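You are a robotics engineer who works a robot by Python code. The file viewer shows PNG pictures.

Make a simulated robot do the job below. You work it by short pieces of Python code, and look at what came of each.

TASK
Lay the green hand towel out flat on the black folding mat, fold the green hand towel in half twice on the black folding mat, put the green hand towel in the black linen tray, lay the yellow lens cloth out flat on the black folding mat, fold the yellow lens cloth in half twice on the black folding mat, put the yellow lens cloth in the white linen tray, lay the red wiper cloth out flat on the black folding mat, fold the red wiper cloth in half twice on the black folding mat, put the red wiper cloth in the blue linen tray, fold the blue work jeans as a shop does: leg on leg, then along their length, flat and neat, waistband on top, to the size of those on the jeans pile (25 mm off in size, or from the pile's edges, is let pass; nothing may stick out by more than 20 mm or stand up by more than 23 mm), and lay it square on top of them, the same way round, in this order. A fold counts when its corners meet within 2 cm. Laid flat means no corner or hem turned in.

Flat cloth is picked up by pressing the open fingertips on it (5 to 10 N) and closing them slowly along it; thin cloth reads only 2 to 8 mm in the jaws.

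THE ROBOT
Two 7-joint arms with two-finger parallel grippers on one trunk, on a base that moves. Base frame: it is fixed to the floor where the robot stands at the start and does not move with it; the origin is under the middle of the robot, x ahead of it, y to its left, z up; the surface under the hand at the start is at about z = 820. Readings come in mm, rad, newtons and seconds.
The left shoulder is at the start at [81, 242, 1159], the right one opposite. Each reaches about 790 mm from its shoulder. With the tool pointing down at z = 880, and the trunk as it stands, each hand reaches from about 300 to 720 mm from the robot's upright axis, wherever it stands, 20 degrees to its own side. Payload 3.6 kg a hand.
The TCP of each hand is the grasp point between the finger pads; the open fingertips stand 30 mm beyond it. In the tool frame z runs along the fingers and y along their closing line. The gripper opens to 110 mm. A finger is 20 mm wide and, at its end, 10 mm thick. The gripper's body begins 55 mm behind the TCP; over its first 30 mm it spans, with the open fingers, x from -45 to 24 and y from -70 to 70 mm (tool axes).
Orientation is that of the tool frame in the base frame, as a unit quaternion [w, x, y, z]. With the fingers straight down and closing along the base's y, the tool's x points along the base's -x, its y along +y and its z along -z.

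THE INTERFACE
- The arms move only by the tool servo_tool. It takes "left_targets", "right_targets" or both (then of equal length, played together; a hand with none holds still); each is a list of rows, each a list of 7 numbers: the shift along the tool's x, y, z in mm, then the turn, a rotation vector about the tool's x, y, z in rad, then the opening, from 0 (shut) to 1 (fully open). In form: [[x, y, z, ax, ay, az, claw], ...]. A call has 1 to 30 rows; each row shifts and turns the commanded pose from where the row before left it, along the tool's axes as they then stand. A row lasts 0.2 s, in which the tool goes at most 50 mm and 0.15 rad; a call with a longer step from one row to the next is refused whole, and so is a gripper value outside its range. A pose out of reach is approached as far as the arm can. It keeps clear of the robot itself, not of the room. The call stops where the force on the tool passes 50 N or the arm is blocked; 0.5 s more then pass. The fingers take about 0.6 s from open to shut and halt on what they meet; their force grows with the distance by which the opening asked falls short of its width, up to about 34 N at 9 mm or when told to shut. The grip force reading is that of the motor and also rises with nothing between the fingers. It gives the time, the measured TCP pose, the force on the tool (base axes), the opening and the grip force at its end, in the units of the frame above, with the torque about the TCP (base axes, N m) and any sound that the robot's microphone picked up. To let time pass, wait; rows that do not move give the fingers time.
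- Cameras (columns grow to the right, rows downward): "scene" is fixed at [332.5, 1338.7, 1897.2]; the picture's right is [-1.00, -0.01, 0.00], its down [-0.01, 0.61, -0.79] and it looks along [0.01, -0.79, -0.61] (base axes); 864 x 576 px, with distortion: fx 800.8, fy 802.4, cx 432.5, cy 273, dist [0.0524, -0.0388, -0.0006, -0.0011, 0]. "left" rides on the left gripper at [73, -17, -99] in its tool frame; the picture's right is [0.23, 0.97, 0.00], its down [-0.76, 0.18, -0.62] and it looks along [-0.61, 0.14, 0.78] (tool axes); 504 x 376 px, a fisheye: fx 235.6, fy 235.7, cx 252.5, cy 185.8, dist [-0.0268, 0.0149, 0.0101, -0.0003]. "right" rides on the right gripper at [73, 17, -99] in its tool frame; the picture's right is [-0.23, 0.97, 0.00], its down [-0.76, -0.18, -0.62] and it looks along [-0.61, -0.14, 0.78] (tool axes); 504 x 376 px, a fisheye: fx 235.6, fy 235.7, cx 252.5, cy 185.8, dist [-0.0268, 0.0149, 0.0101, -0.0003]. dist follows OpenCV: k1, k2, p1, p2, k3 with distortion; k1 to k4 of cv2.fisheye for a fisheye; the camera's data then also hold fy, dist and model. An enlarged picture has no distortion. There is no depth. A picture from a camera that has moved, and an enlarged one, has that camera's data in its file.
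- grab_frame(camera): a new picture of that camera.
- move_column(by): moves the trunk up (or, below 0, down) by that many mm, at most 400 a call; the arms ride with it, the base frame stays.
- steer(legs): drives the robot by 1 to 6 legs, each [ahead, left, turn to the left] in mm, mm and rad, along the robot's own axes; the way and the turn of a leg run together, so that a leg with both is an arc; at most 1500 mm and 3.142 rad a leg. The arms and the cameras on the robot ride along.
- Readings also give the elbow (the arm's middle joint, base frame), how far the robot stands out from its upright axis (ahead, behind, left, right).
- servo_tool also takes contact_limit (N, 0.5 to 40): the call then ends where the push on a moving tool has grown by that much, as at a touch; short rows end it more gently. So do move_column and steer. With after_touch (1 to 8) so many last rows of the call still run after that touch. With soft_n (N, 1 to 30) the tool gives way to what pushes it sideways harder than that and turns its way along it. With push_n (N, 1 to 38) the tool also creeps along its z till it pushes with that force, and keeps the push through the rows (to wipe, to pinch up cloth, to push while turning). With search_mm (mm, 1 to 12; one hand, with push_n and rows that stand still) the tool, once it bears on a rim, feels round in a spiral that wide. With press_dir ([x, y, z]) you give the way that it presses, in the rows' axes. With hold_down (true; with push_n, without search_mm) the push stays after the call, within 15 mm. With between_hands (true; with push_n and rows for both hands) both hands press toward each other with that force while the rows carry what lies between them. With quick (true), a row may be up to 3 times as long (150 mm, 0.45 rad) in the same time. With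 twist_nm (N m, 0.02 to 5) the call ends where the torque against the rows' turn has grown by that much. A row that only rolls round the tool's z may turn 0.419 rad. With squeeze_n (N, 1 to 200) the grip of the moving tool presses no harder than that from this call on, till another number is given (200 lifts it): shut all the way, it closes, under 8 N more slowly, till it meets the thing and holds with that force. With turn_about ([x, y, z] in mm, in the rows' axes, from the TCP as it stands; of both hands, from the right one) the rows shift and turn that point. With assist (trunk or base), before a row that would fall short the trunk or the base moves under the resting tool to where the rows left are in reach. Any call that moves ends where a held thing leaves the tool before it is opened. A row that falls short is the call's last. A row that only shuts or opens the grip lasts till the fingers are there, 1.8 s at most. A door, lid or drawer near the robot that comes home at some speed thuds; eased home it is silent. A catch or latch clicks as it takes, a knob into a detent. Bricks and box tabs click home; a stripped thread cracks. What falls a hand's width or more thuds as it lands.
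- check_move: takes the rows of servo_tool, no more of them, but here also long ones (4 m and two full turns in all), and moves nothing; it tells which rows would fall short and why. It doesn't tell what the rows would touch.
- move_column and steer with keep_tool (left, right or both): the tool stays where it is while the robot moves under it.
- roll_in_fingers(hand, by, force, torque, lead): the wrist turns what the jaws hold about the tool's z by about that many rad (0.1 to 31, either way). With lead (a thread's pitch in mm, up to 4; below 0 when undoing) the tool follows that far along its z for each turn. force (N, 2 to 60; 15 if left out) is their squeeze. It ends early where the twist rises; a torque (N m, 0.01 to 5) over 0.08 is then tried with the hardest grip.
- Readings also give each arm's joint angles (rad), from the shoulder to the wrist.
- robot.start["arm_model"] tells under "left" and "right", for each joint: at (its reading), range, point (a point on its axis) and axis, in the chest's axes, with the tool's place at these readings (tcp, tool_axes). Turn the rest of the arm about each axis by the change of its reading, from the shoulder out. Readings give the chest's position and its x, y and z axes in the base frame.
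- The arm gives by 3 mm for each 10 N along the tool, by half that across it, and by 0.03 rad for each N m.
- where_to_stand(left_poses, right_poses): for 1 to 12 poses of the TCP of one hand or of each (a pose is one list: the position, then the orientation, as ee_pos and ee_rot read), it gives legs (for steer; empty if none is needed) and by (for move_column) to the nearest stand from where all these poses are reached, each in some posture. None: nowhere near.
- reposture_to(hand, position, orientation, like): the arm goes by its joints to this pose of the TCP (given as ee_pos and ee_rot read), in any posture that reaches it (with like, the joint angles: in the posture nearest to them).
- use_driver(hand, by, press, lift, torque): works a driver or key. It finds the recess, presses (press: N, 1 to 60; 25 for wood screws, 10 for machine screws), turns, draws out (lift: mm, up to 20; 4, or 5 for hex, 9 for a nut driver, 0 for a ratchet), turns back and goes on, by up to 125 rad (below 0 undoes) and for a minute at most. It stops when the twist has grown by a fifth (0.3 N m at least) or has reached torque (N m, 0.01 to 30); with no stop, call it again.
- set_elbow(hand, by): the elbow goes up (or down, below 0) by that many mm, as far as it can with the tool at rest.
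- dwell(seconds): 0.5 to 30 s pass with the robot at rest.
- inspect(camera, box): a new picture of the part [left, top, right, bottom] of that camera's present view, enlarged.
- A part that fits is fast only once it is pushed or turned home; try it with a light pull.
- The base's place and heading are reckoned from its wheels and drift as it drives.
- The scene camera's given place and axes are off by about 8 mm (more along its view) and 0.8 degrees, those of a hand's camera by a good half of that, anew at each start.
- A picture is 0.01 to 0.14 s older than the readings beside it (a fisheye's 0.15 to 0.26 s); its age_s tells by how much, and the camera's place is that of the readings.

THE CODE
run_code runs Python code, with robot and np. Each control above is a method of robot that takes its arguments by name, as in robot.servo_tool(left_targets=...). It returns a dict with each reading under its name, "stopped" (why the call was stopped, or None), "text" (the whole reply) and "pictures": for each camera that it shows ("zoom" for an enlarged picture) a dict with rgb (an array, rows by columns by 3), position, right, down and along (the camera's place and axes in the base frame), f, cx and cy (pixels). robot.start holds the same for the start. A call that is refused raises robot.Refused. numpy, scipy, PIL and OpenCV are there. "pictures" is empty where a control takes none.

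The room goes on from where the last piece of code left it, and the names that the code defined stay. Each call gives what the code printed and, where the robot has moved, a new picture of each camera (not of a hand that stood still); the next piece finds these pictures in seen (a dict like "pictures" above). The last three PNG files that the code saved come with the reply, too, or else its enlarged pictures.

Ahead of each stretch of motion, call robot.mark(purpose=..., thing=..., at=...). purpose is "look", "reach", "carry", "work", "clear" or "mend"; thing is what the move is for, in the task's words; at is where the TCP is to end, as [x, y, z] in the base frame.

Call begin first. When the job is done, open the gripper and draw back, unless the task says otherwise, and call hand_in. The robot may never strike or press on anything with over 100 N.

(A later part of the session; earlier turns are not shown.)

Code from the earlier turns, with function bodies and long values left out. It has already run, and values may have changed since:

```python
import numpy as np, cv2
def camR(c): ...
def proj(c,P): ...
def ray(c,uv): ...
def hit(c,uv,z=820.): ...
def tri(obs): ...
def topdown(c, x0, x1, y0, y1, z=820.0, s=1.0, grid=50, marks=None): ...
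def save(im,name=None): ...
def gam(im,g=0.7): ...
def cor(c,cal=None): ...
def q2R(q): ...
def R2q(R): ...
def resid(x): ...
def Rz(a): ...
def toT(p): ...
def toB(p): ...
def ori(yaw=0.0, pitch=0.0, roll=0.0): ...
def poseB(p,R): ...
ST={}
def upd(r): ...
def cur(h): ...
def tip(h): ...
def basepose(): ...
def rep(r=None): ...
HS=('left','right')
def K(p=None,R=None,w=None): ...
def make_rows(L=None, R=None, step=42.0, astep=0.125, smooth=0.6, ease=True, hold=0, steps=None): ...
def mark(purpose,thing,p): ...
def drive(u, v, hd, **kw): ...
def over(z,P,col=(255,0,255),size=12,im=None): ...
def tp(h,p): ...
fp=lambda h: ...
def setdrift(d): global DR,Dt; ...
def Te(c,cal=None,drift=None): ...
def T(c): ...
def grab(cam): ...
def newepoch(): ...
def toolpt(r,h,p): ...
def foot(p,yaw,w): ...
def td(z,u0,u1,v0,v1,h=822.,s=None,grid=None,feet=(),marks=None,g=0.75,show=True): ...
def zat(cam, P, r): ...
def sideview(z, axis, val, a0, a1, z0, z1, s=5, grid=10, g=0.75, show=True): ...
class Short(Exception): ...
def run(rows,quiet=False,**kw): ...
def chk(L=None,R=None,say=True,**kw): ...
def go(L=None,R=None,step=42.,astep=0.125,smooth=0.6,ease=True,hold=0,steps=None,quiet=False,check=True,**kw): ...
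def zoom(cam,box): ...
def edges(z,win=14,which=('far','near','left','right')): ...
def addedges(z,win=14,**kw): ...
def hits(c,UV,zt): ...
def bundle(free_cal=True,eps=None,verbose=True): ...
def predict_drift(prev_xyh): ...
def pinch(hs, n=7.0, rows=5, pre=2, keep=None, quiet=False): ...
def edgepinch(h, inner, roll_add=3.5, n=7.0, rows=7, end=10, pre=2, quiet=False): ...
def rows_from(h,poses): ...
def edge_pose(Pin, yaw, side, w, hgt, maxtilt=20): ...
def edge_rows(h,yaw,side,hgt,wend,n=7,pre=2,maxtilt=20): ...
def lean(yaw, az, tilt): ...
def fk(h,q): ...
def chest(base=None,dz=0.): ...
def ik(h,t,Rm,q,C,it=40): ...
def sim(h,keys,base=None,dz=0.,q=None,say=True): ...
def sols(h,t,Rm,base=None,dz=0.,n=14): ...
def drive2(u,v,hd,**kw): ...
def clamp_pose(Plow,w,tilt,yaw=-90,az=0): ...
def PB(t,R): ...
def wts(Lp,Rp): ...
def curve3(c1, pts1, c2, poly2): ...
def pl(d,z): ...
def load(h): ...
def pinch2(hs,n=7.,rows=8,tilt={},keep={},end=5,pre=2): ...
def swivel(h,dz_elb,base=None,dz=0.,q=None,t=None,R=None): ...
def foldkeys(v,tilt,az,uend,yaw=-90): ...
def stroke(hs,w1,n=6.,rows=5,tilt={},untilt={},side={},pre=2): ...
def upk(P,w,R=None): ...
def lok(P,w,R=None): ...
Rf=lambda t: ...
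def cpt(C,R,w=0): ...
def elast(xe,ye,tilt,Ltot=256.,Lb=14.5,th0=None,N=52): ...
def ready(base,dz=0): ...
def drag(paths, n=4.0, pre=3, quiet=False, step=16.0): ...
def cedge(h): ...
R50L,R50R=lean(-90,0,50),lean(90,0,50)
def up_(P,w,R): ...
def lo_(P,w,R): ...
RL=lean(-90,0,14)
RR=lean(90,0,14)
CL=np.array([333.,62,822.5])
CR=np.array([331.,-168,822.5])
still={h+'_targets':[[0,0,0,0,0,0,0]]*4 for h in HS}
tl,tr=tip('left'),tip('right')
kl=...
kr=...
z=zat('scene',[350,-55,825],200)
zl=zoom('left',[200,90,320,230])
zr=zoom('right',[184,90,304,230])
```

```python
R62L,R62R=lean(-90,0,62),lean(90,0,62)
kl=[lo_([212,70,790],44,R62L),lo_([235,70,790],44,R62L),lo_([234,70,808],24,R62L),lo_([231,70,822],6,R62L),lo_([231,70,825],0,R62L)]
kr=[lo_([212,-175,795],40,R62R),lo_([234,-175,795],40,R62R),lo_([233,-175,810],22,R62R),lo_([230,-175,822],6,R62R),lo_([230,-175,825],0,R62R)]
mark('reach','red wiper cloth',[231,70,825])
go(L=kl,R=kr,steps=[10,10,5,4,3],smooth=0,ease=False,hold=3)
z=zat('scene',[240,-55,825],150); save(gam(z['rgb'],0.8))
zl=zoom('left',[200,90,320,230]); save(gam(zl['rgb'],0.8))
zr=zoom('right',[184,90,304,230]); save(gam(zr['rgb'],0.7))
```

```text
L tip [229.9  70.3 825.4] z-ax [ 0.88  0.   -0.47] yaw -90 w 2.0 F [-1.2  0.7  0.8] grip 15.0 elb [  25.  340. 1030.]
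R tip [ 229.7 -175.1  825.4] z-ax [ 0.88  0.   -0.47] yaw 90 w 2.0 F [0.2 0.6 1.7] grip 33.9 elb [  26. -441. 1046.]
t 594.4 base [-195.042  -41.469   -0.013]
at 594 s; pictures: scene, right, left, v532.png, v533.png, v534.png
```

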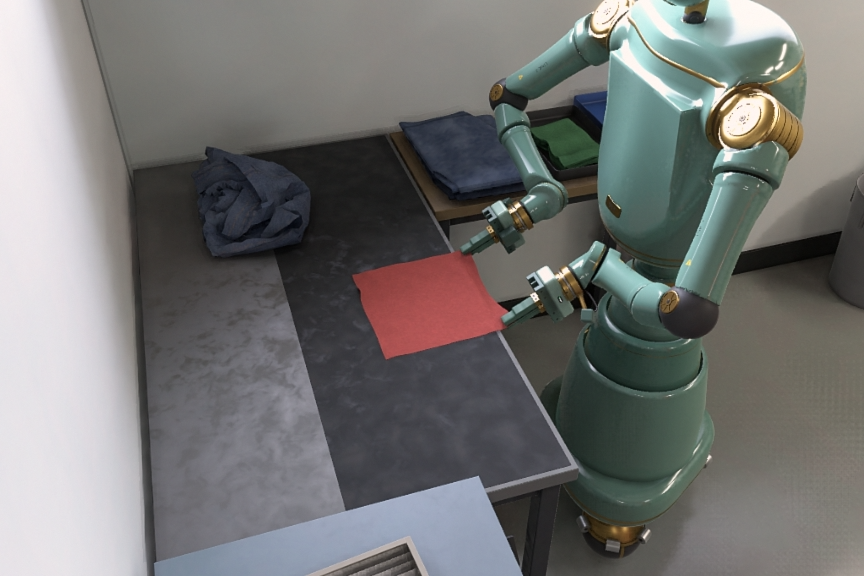

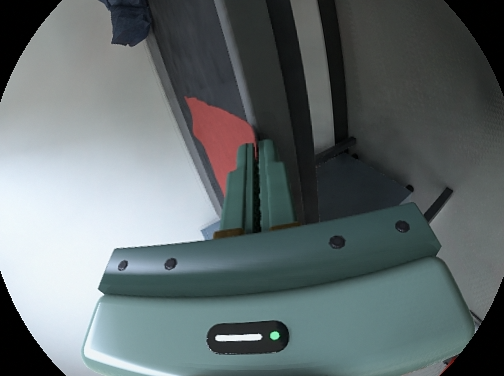

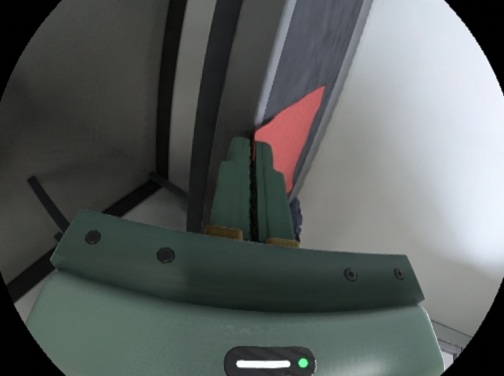

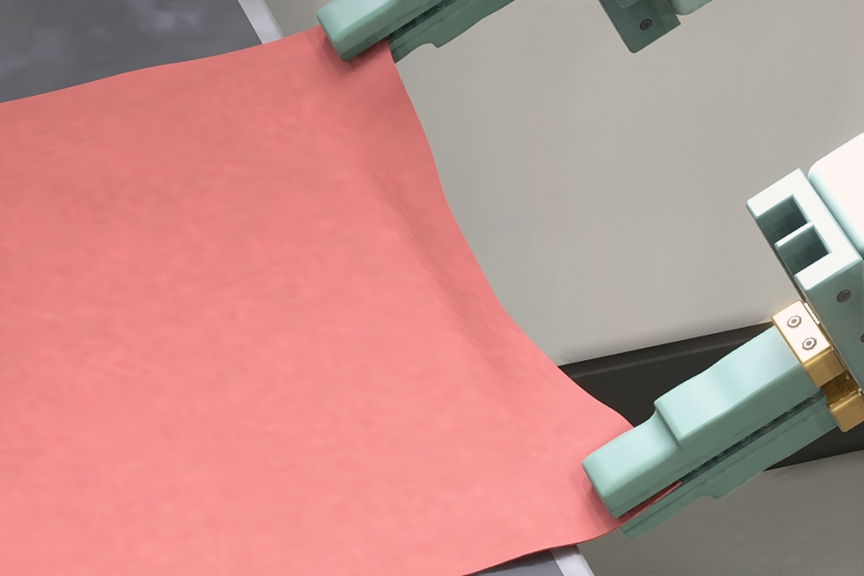

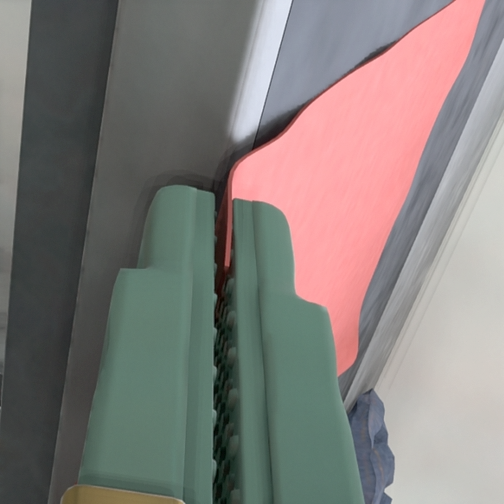

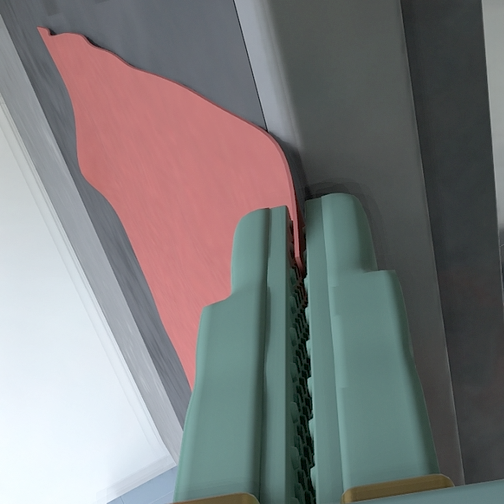

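```python
VL,VR=71.,-176.
def both(u,z_,tilt,dv=0,du=0): return K([u+du,VL+dv,z_],lean(-90,0,tilt),0),K([u-du,VR+dv,z_],lean(90,0,tilt),0)
def go2(pts,**kw):
    ks=[both(*p) for p in pts]; return go(L=[k[0] for k in ks],R=[k[1] for k in ks],**kw)
mark('work','red wiper cloth',[275,VL,835])
go2([(245,870,55),(262,980,45),(240,1060,38),(222,1078,36)],steps=[18,30,26,14],smooth=.6)
z=zat('scene',[250,-55,950],200); save(gam(z['rgb'],0.8))
```

```text
L tip [ 224.    71.4 1079.7] z-ax [ 0.59  0.   -0.81] yaw -90 w 2.0 F [-0.6  0.5 -0.4] grip 15.8 elb [ 132.  349. 1186.]
R tip [ 223.2 -174.3 1079.1] z-ax [ 0.59 -0.   -0.81] yaw 91 w 2.0 F [-0.8 -0.6  0.1] grip 33.9 elb [ 107. -462. 1205.]
t 597.5 base [-195.042  -41.469   -0.013]
at 598 s; pictures: scene, right, left, v535.png
```

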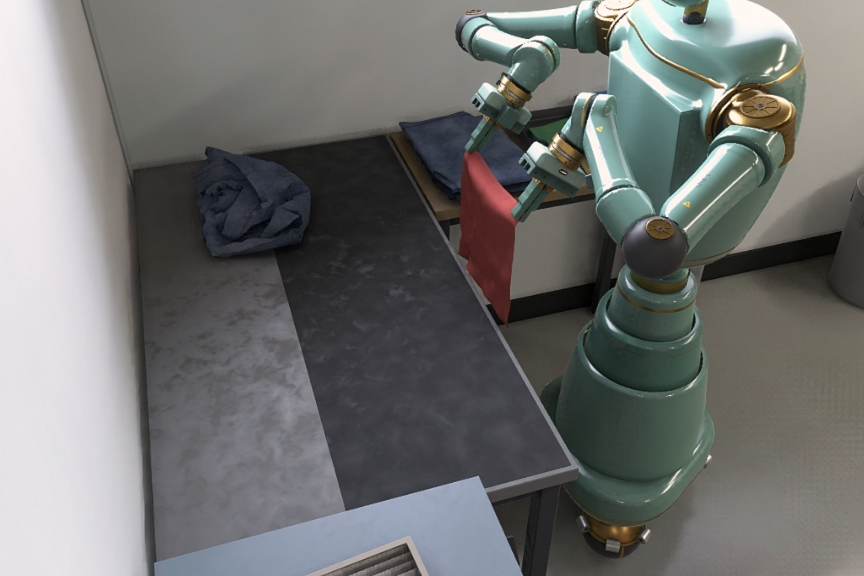

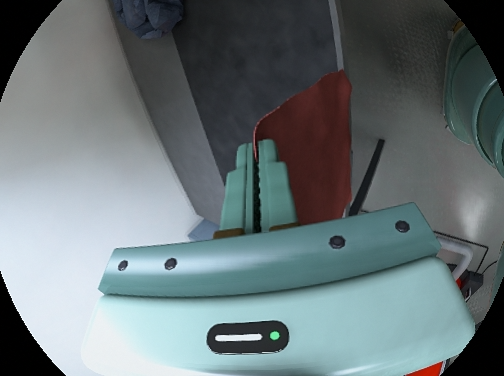

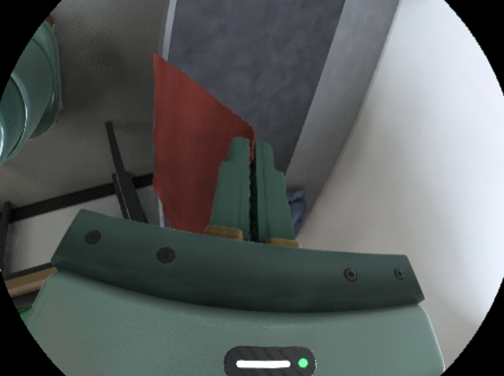

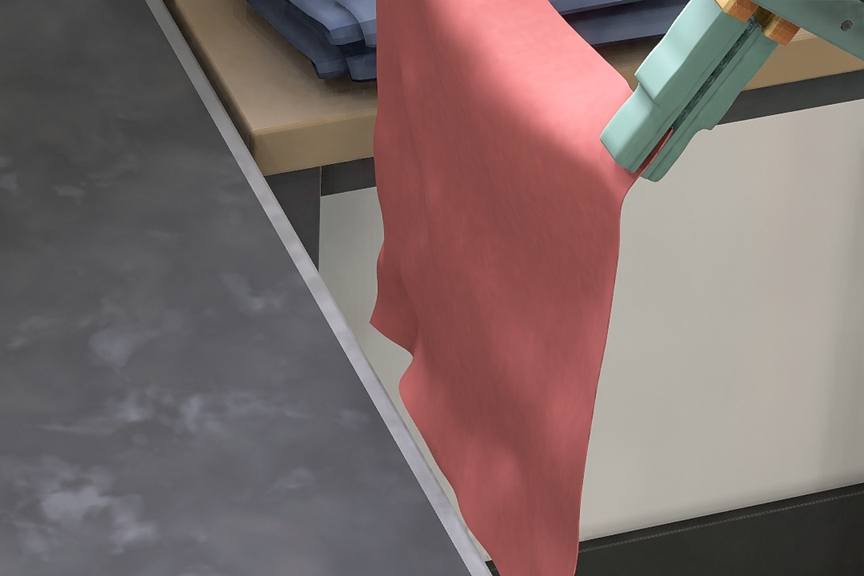

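```python
go2([(222,1056,36),(265,1048,38),(345,995,42),(420,950,45)],steps=[14,18,24,20],smooth=.5)
z=zat('scene',[330,-55,860],190); save(gam(z['rgb'],0.8))
td(z,200,460,-230,130,h=822,grid=10)
zr=zoom('right',[250,20,470,240]); td(zr,200,400,-260,-60,h=822,grid=10)
```

```text
L tip [420.1  69.6 947.2] z-ax [ 0.71  0.   -0.71] yaw -89 w 2.0 F [ 0.6  0.4 -0.4] grip 15.0 elb [ 111.  314. 1101.]
R tip [ 418.8 -176.2  947.2] z-ax [ 0.7  -0.   -0.71] yaw 90 w 2.0 F [-0.1  0.   0.3] grip 34.0 elb [ 103. -416. 1118.]
t 602.8 base [-195.042  -41.469   -0.013]
at 603 s; pictures: scene, right, left, v536.png, v537.png, v538.png
```

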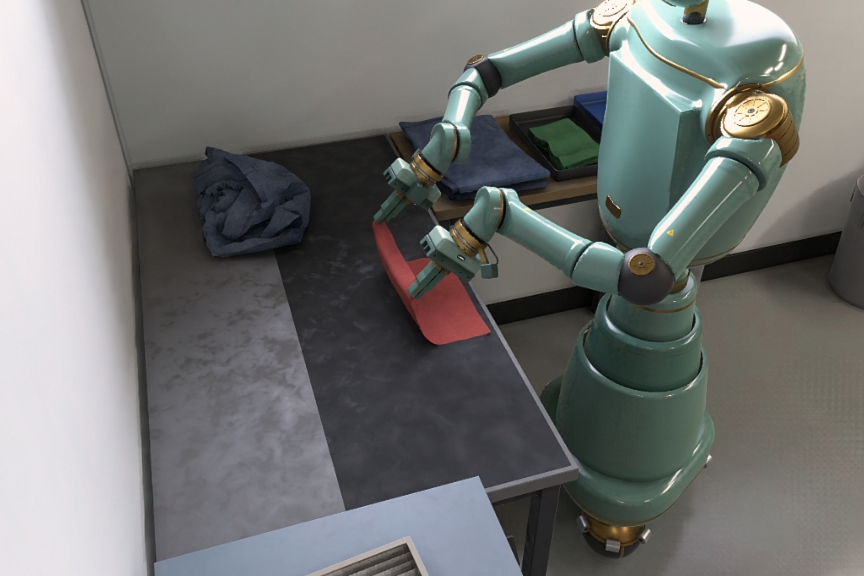

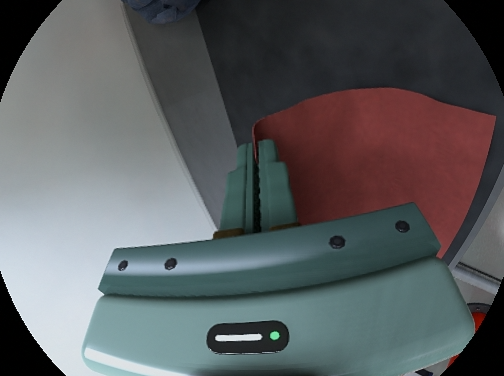

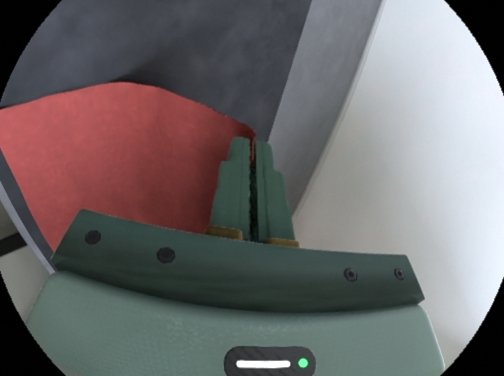

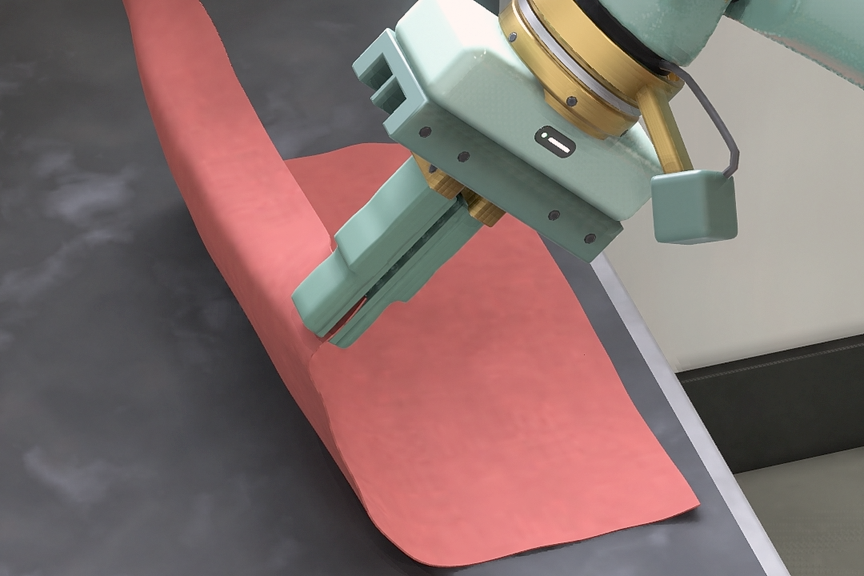

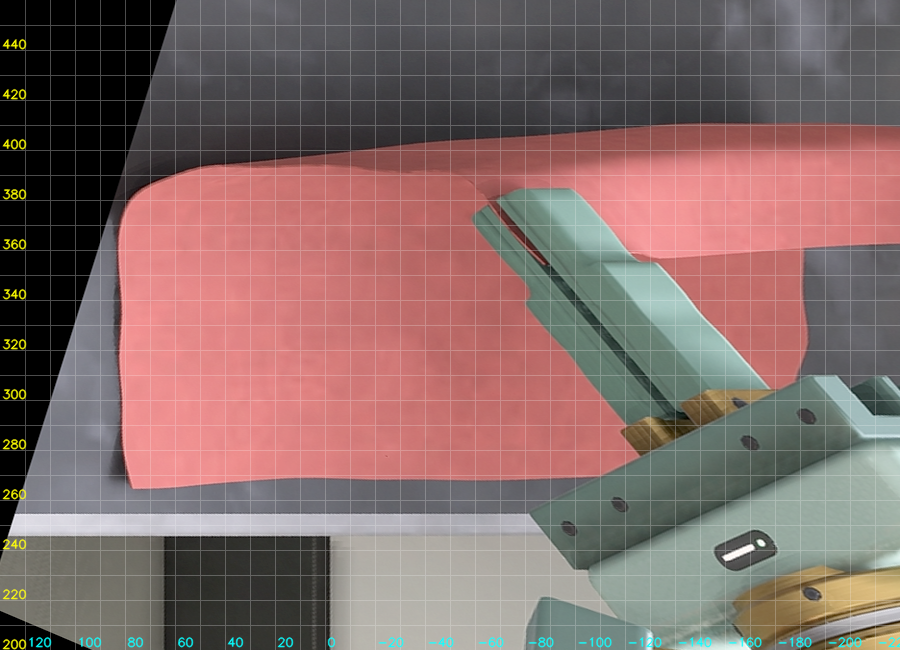

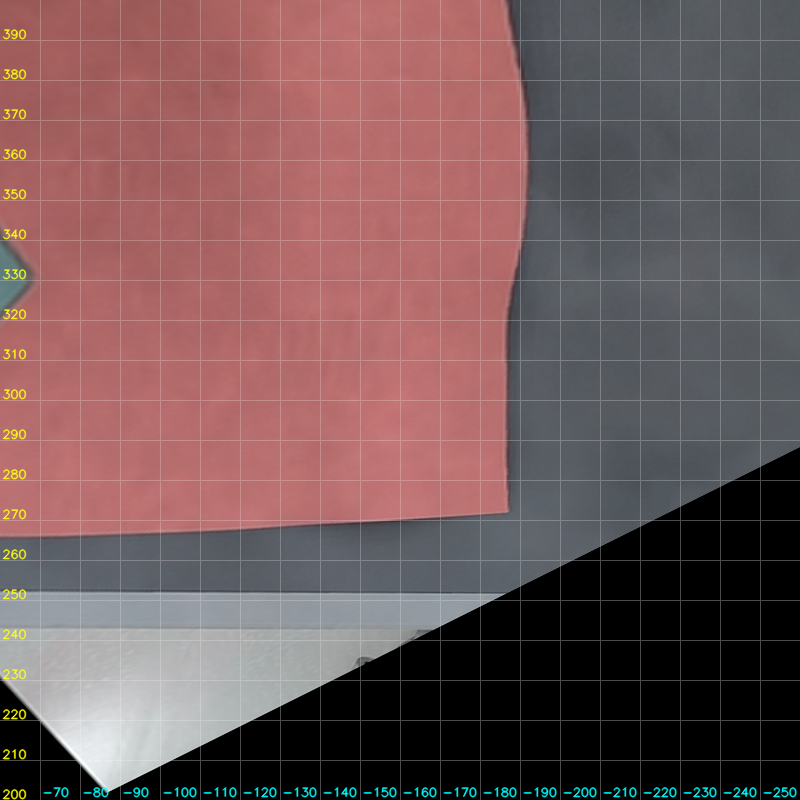

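```python
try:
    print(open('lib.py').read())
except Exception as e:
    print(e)
rep()
```

```text
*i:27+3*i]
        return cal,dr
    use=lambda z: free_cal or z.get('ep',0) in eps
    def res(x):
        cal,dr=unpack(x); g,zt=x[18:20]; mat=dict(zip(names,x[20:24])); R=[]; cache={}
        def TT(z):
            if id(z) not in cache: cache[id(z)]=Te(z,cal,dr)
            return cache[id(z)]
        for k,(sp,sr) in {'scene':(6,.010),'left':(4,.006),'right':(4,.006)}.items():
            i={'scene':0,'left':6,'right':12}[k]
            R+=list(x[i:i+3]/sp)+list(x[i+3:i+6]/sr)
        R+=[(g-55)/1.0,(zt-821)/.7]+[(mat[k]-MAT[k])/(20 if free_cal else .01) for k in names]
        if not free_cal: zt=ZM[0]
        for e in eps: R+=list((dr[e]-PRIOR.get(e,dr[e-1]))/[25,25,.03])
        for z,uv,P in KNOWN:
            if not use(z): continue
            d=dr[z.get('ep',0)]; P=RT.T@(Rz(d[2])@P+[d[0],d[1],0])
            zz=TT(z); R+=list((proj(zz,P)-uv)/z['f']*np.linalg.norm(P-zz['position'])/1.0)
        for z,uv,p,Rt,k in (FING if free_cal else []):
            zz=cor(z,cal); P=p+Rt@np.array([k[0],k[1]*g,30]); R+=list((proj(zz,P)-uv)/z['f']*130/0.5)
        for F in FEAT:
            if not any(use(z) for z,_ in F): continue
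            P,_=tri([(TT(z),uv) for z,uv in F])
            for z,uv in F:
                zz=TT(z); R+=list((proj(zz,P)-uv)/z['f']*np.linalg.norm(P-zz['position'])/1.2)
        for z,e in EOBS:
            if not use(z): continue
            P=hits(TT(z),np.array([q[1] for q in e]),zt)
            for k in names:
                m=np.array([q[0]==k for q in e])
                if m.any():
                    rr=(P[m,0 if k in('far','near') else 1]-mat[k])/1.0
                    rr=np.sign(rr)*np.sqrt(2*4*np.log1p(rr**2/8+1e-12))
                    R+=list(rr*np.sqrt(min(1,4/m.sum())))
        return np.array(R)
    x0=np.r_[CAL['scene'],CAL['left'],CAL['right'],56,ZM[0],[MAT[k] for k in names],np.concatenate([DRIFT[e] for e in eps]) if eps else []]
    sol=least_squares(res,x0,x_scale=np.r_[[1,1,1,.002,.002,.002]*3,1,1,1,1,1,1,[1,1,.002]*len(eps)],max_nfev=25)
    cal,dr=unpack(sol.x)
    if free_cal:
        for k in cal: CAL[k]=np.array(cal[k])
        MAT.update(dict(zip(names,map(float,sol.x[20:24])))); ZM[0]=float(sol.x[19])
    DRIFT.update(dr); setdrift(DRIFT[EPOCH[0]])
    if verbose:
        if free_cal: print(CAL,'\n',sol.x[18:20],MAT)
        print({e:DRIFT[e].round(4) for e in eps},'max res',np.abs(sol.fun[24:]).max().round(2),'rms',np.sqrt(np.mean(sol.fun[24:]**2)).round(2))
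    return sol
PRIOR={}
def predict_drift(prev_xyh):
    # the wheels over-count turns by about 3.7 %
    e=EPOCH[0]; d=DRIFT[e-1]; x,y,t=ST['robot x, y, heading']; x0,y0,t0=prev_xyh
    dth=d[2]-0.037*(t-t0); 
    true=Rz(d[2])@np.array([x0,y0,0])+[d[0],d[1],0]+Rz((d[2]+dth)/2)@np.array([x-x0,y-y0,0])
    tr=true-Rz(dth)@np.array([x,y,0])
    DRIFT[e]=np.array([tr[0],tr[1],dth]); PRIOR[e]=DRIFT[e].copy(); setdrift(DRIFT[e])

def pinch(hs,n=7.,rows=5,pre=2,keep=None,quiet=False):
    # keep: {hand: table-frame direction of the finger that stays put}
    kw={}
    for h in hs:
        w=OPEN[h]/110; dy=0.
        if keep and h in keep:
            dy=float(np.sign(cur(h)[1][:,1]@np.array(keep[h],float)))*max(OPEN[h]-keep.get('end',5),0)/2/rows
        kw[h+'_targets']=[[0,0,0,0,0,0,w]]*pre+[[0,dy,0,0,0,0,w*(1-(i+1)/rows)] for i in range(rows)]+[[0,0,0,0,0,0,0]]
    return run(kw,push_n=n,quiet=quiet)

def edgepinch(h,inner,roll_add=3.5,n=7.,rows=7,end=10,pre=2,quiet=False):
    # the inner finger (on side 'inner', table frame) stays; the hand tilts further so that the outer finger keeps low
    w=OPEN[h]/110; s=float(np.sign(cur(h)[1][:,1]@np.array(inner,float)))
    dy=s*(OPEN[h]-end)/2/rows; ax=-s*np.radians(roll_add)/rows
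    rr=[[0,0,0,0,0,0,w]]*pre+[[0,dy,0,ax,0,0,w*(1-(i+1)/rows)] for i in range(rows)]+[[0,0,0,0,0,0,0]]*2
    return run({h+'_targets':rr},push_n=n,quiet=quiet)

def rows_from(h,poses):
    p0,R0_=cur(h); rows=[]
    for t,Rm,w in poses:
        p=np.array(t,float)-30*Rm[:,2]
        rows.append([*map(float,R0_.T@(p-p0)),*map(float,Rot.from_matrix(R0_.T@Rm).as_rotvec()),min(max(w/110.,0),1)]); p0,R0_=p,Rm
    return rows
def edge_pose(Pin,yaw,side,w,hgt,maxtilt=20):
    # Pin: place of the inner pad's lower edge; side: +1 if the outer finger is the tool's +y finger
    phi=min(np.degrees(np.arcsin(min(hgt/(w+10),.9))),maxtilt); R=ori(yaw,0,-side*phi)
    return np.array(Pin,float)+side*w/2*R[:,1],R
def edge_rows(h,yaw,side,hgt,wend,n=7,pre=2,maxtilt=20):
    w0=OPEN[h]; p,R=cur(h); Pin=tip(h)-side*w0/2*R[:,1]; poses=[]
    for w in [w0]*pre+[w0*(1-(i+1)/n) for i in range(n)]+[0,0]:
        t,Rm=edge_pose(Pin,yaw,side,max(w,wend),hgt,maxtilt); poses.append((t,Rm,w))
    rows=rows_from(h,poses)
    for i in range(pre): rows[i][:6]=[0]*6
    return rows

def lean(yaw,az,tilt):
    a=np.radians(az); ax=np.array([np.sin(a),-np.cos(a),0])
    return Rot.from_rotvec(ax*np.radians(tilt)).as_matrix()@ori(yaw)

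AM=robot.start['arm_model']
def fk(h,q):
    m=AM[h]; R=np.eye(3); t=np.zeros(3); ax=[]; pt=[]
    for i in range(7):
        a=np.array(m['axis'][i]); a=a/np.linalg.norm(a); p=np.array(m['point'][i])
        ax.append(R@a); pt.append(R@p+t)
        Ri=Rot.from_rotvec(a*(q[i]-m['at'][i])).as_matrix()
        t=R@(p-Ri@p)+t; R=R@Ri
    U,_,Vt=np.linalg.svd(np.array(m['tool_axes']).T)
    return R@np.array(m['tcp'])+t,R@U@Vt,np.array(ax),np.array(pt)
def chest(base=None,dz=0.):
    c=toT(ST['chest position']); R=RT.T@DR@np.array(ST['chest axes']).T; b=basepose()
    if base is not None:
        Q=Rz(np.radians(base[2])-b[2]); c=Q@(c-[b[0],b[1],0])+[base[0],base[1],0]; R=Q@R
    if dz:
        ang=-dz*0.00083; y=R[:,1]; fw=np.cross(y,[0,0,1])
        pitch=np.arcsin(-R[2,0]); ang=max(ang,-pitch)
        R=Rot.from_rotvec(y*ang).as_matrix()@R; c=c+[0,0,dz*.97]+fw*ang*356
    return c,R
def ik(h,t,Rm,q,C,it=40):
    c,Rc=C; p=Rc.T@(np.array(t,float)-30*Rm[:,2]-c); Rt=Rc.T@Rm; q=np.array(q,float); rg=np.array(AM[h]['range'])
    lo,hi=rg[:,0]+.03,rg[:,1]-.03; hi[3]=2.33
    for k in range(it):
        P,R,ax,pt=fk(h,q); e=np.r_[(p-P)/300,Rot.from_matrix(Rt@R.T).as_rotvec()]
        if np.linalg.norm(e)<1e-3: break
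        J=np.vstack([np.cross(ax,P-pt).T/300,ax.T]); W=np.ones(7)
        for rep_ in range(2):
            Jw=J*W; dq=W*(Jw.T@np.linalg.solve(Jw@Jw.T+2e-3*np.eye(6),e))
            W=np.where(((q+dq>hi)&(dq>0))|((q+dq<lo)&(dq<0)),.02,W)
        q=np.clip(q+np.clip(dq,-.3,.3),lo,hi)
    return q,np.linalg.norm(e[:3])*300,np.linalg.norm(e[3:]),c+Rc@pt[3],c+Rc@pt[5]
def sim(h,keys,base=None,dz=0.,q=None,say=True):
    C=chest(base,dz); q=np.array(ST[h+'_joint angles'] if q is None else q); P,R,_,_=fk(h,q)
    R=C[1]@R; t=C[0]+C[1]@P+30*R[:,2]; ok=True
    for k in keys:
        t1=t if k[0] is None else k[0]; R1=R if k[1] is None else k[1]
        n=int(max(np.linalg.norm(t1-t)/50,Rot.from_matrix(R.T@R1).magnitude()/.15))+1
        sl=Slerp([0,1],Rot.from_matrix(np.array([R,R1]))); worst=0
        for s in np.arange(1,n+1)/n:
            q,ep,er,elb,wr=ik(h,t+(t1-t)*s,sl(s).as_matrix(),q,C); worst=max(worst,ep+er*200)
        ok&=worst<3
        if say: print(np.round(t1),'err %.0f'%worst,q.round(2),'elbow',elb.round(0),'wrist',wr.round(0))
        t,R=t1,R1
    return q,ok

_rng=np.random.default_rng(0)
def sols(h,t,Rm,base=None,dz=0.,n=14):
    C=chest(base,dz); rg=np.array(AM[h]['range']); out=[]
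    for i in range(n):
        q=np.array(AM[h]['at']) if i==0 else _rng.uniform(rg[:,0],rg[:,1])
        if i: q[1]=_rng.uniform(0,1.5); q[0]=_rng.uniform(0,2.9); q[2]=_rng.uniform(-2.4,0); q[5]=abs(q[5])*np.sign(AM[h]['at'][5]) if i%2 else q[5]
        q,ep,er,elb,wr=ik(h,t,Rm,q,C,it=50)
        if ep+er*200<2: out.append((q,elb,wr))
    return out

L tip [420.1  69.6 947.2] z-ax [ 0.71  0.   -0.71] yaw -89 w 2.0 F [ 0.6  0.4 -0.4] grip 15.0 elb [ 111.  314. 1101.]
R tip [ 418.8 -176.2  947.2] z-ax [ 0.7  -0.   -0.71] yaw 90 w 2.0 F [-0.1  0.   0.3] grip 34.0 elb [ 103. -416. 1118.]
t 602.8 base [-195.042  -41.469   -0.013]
at 603 s; pictures: none, as the robot has not moved
```

```python
print(VL,VR)
z=zat('scene',[[270,80,821],[270,-190,821],[420,70,950],[420,-176,950]],60); save(gam(z['rgb']))
save(gam(grab('left')['rgb'])); save(gam(grab('right')['rgb']))
```

```text
71.0 -176.0
at 603 s; pictures: v539.png, v540.png, v541.png
```

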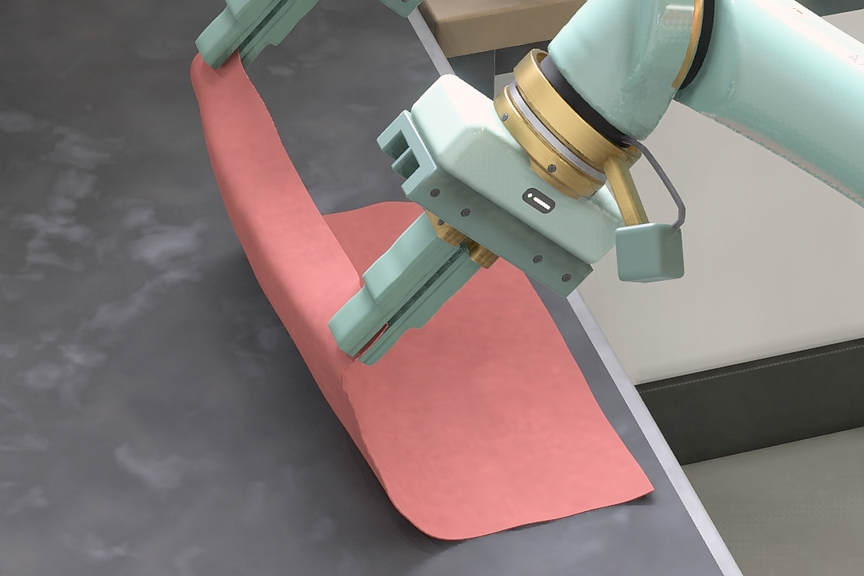

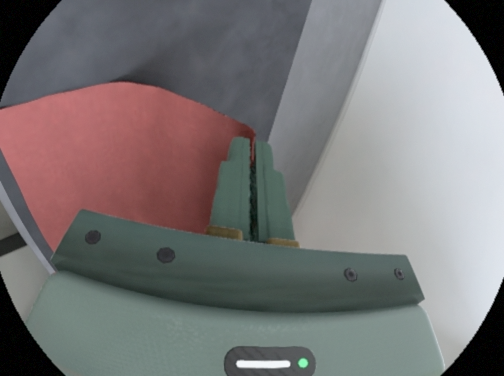

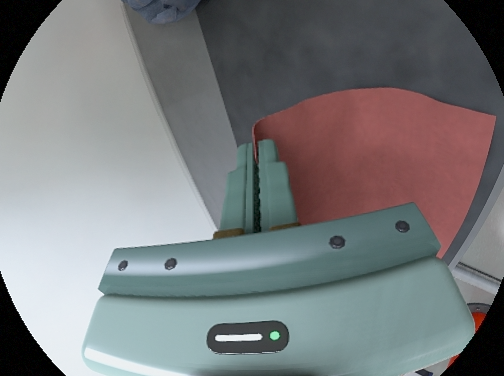

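```python
th0=None
for xe,ye,tl in [(152,126,45),(125,116,45),(100,98,45),(75,74,48),(52,50,50),(34,30,52),(22,18,55),(17,12,55)]:
    th0,x,y,xa,sa,gap,Fx=elast(xe,ye,tl,Ltot=252.,Lb=13.,th0=th0)
    print((xe,ye,tl),'apex x %.0f arc %.0f gap %.0f Fx %.0f'%(xa,sa,gap,Fx))
zs=zat('scene',[[270,80,821],[270,-190,821]],50)
td(zs,230,420,-220,120,h=823)
```

```text
(152, 126, 45) apex x 153 arc 242 gap nan Fx -12
(125, 116, 45) apex x 141 arc 150 gap nan Fx 8
(100, 98, 45) apex x 144 arc 150 gap nan Fx 12
(75, 74, 48) apex x 128 arc 131 gap -0 Fx -1
(52, 50, 50) apex x 130 arc 131 gap -1 Fx -0
(34, 30, 52) apex x 131 arc 136 gap -0 Fx -0
(22, 18, 55) apex x 129 arc 131 gap -0 Fx -0
(17, 12, 55) apex x 129 arc 131 gap -0 Fx 1
at 603 s; pictures: v542.png
```

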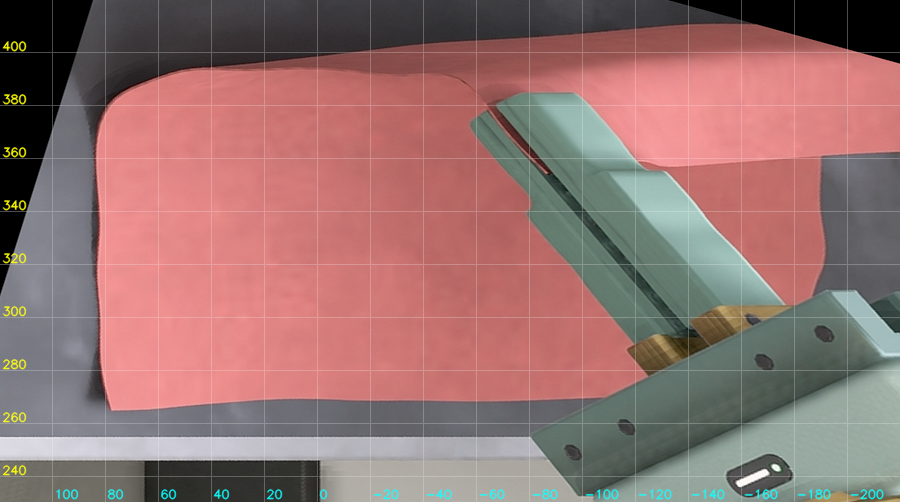

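```python
mark('work','red wiper cloth',[287,-53,834])
pts=[(392,935,45,0,-1),(366,914,46,0,-2),(341,891,48,-.5,-3),(320,870,50,-1,-3.5),(302,851,52,-1,-3.5),(288,837,52,-1,-3.5)]
go2(pts,step=22,hold=1)
zs=zat('scene',[[270,80,821],[270,-190,821],[410,80,821],[410,-190,821]],40); save(gam(zs['rgb']))
zl=zat('left',[[275,75,825]],60); save(gam(zl['rgb']))
zr=zat('right',[[280,-182,825]],60); save(gam(zr['rgb']))
```

```text
L tip [284.2  71.  837.3] z-ax [ 0.79 -0.   -0.62] yaw -90 w 2.0 F [-1.  -1.1 -0.2] grip 15.4 elb [  31.  343. 1035.]
R tip [ 293.  -177.6  837.8] z-ax [ 0.79  0.   -0.62] yaw 90 w 2.0 F [-0.5 -0.5 -0.3] grip 34.0 elb [  25. -441. 1050.]
t 605.4 base [-195.042  -41.469   -0.013]
at 606 s; pictures: scene, right, left, v543.png, v544.png, v545.png
```

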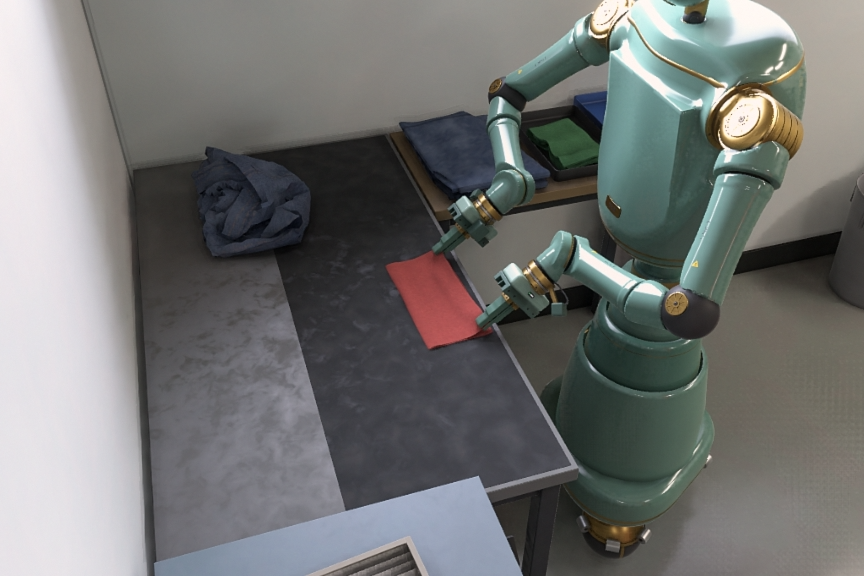

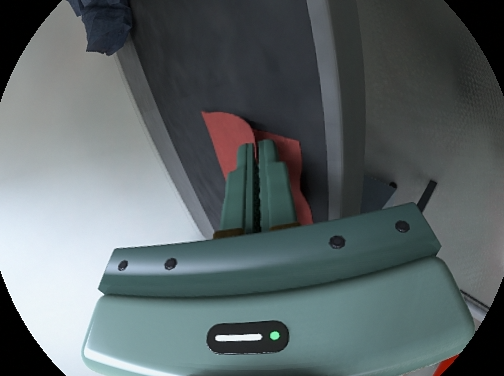

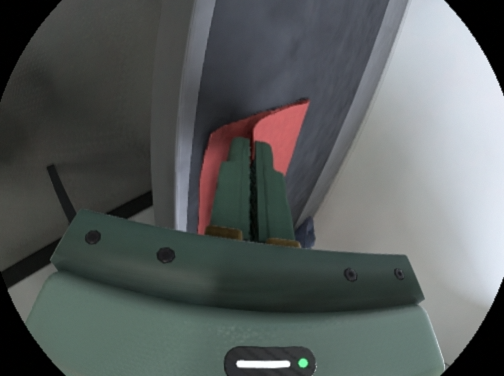

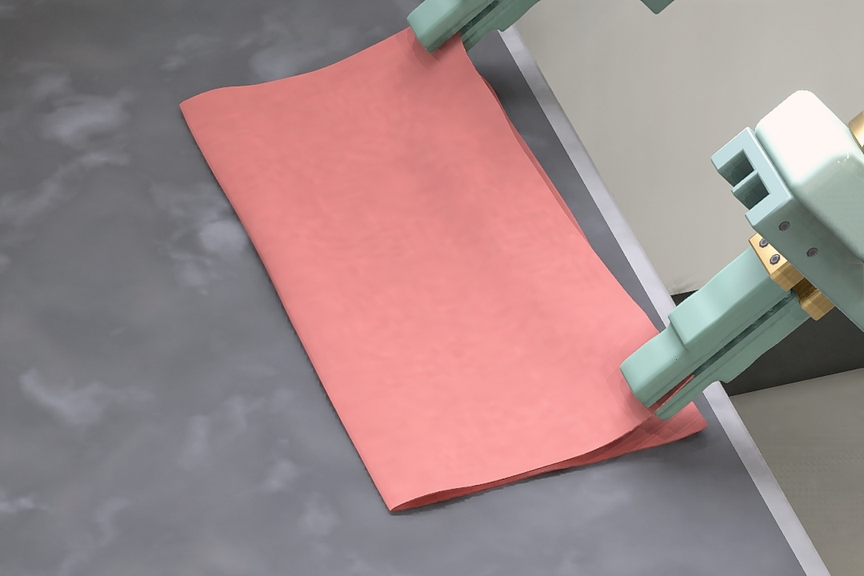

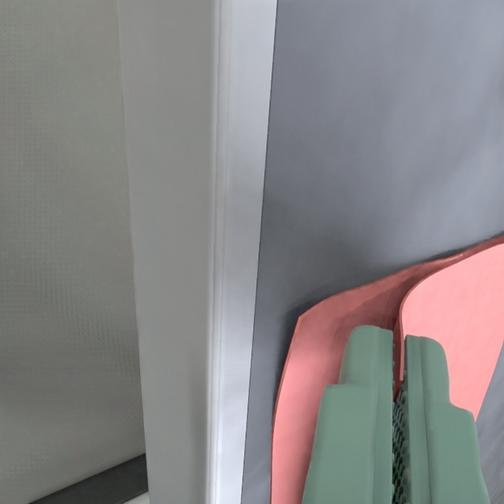

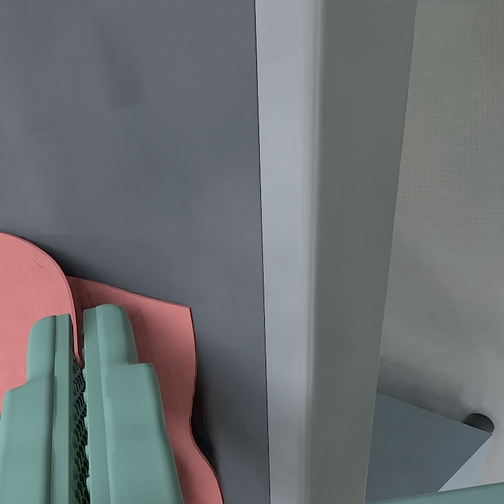

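```python
print('lower L',hit(T(zs),(707,428),823).round(1),hit(T(zl),(299,317),823).round(1))
print('lower R',hit(T(zr),(191,306),823).round(1))
print('fold ends',hit(T(zs),(391,511),823).round(1),hit(T(zs),(180,104),825).round(1))
print('upper L corner',tri([(T(zs),(694,377)),(T(zl),(399,402))]))
td(zs,230,430,-220,120,h=824)
```

```text
lower L [261.1  80.6 823. ] [265.5  80.7 823. ]
lower R [ 274.8 -188.2  823. ]
fold ends [397.   88.3 823. ] [ 408.1 -185.8  825. ]
upper L corner (array([266.9736,  76.3416, 852.1122]), [2.769141342569587, 2.769141342569557])
at 606 s; pictures: v546.png
```

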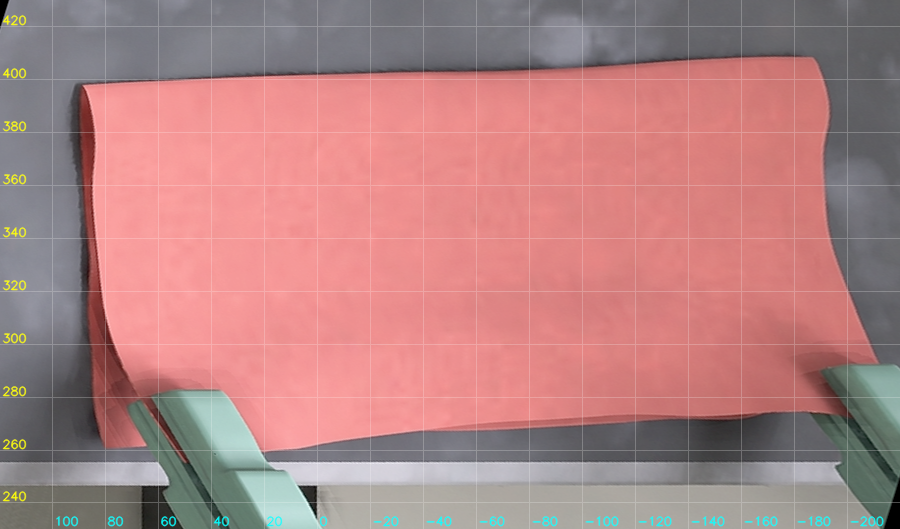

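```python
mark('clear','red wiper cloth',[285,-53,890])
def rel(h,u,v,yaw,az=0):
    return [K([u,v,835],lean(yaw,az,32),0),K([u,v,836.5],lean(yaw,az,29),16),K([u+1,v,858],lean(yaw,az,27),18),K([u+1,v,895],lean(yaw,az,27),22)]
go(L=rel('left',286,71,-90),R=rel('right',296,-177,90),steps=[20,10,14,25],smooth=0.4)
zs=zat('scene',[[270,80,821],[270,-190,821],[410,80,821],[410,-190,821]],40); td(zs,230,430,-220,120,h=824)
zl=zat('left',[[275,75,825]],60); save(gam(zl['rgb']))
zr=zat('right',[[280,-182,825]],60); save(gam(zr['rgb']))
```

```text
L tip [286.8  69.6 894.5] z-ax [ 0.46  0.   -0.89] yaw -90 w 22.4 F [-0.2 -0.2 -0.3] grip 0.0 elb [  77.  338. 1075.]
R tip [ 296.  -177.5  892.7] z-ax [ 0.46 -0.   -0.89] yaw 90 w 22.0 F [-0.7 -0.5 -0.4] grip 0.0 elb [  76. -441. 1101.]
t 607.9 base [-195.042  -41.469   -0.013]
at 608 s; pictures: scene, right, left, v547.png, v548.png, v549.png
```

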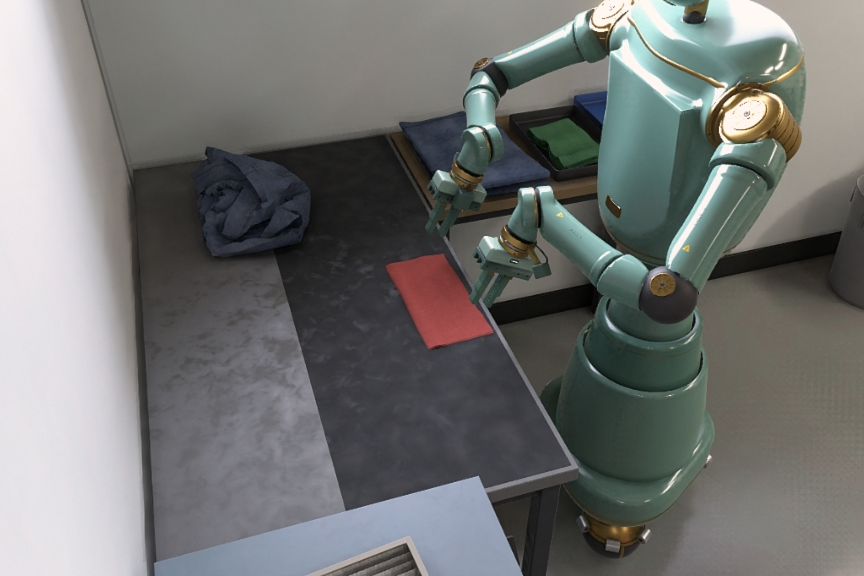

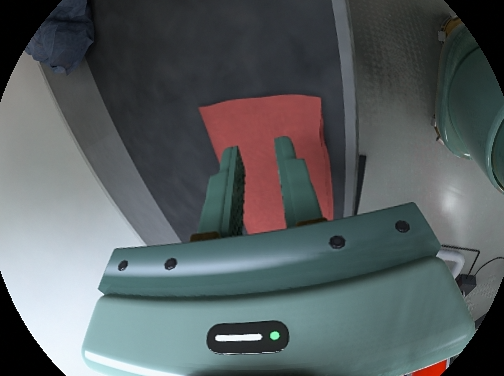

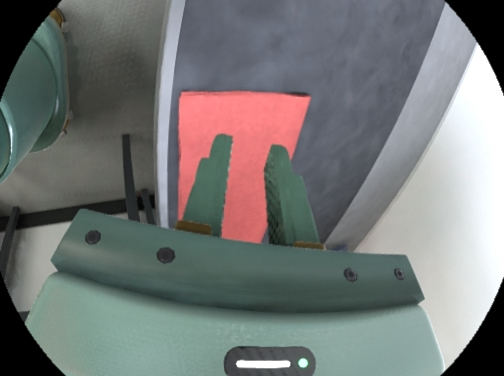

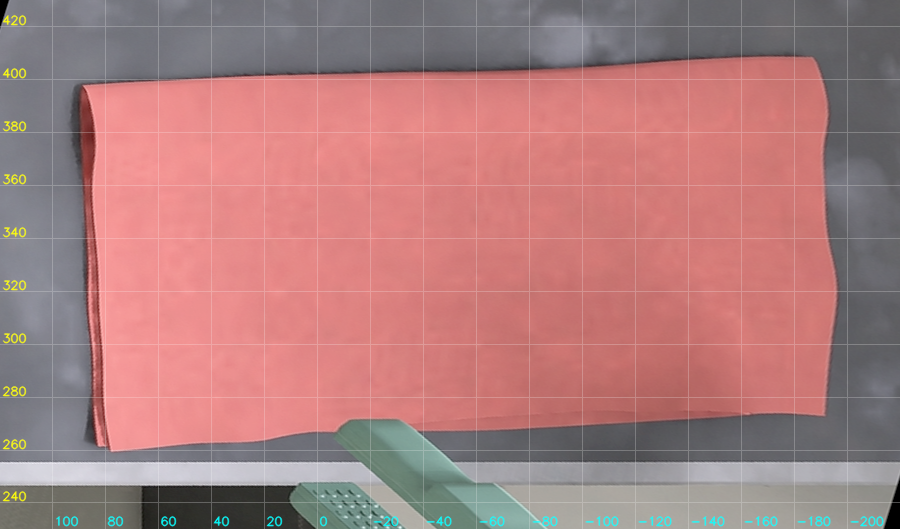

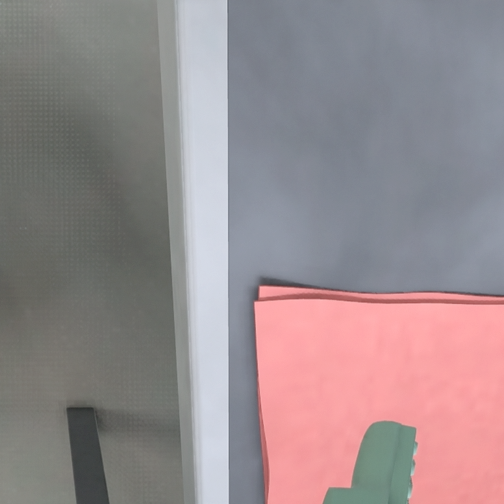

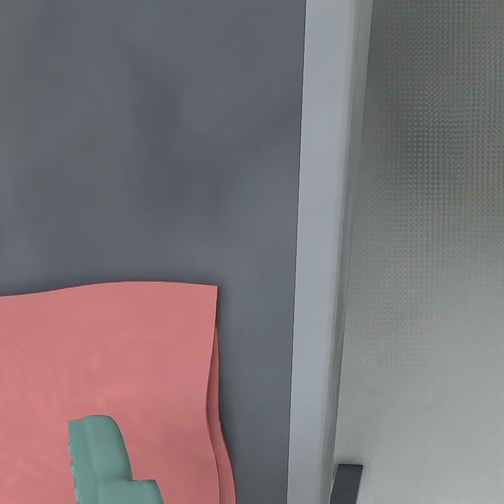

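```python
for nm,y0 in (('CCW',2.4),('CW',182.4)):
    print(nm)
    ks=[K([335,-52,870],ori(y0),100),K([335,-52,824],ori(y0),100),K([352,-70,824],ori((y0+90)/2),100),K([359,-85,824],ori(90),100),K([359,-85,870],ori(90),100)]
    sim('right',ks)
    chk(R=ks)
```

```text
CCW
[335. -52. 870.] err 0 [ 1.12 -0.02 -1.14  0.96  1.51 -1.93  1.43] elbow [ 127. -253. 1105.] wrist [ 335.  -52. 1090.]
[335. -52. 824.] err 0 [ 1.08 -0.07 -1.16  0.82  1.39 -1.76  1.29] elbow [ 118. -238. 1094.] wrist [ 335.  -52. 1044.]
[352. -70. 824.] err 0 [ 1.12 -0.07 -1.17  0.73  1.42 -1.71  0.43] elbow [ 124. -238. 1104.] wrist [ 352.  -70. 1044.]
[359. -85. 824.] err 0 [ 1.13 -0.04 -1.19  0.72  1.44 -1.69 -0.36] elbow [ 127. -247. 1107.] wrist [ 359.  -85. 1044.]
[359. -85. 870.] err 0 [ 1.17  0.02 -1.16  0.89  1.54 -1.86 -0.22] elbow [ 134. -265. 1117.] wrist [ 359.  -85. 1090.]
29 rows; every row is in reach
CW
[335. -52. 870.] err 0 [ 1.26  0.02 -1.42  0.96  1.7  -1.75 -1.72] elbow [ 143. -263. 1136.] wrist [ 335.  -52. 1090.]
[335. -52. 824.] err 0 [ 1.19 -0.04 -1.44  0.82  1.6  -1.62 -1.84] elbow [ 132. -245. 1117.] wrist [ 335.  -52. 1044.]
[352. -70. 824.] err 0 [ 1.21 -0.04 -1.42  0.72  1.62 -1.6  -1.13] elbow [ 134. -244. 1122.] wrist [ 352.  -70. 1044.]
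[359. -85. 824.] err 0 [ 1.21 -0.02 -1.42  0.71  1.63 -1.59 -0.36] elbow [ 136. -251. 1123.] wrist [ 359.  -85. 1044.]
[359. -85. 870.] err 0 [ 1.27  0.05 -1.4   0.89  1.7  -1.72 -0.23] elbow [ 145. -273. 1140.] wrist [ 359.  -85. 1090.]
30 rows; every row is in reach
at 608 s; pictures: scene
```

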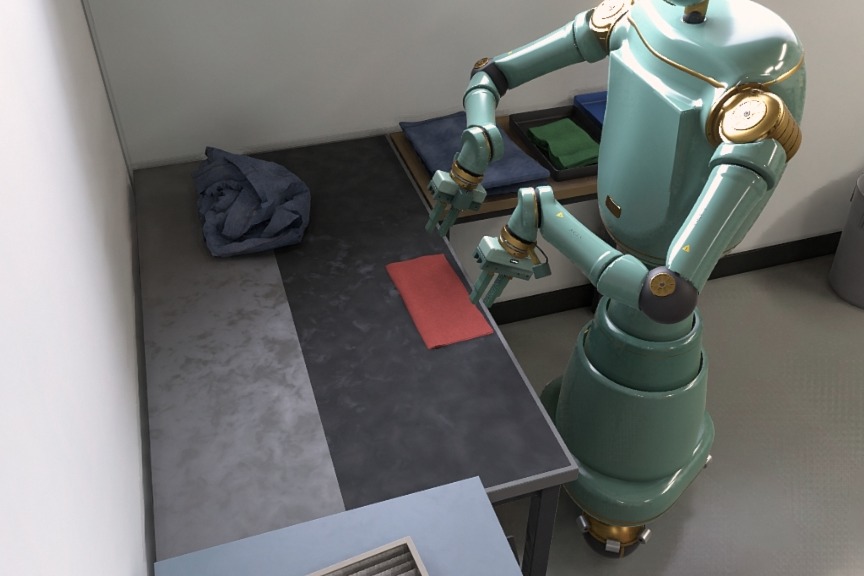

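```python
mark('reach','red wiper cloth',[335,-52,826])
Lk=[K([235,60,885],lean(-100,-10,40),30),K([192,25,845],lean(-115,-25,56),36),K([188,20,835],lean(-115,-25,58),36)]
Rk=[K([318,-110,885],lean(140,0,12),70),K([335,-52,850],ori(182.4),100),K([335,-52,829],ori(182.4),100)]
go(L=Lk,R=Rk,steps=[40,40,14],astep=0.16)
zs=zat('scene',[[270,80,821],[270,-190,821],[410,80,821],[410,-190,821]],40); save(gam(zs['rgb']))
```

```text
Traceback (most recent call last):
  File "code305", line 4, in <module>
    go(L=Lk,R=Rk,steps=[40,40,14],astep=0.16)
    ~~^^^^^^^^^^^^^^^^^^^^^^^^^^^^^^^^^^^^^^^
Refused: row 2 steps farther than a row can; nothing moved
at 608 s; pictures: scene
```

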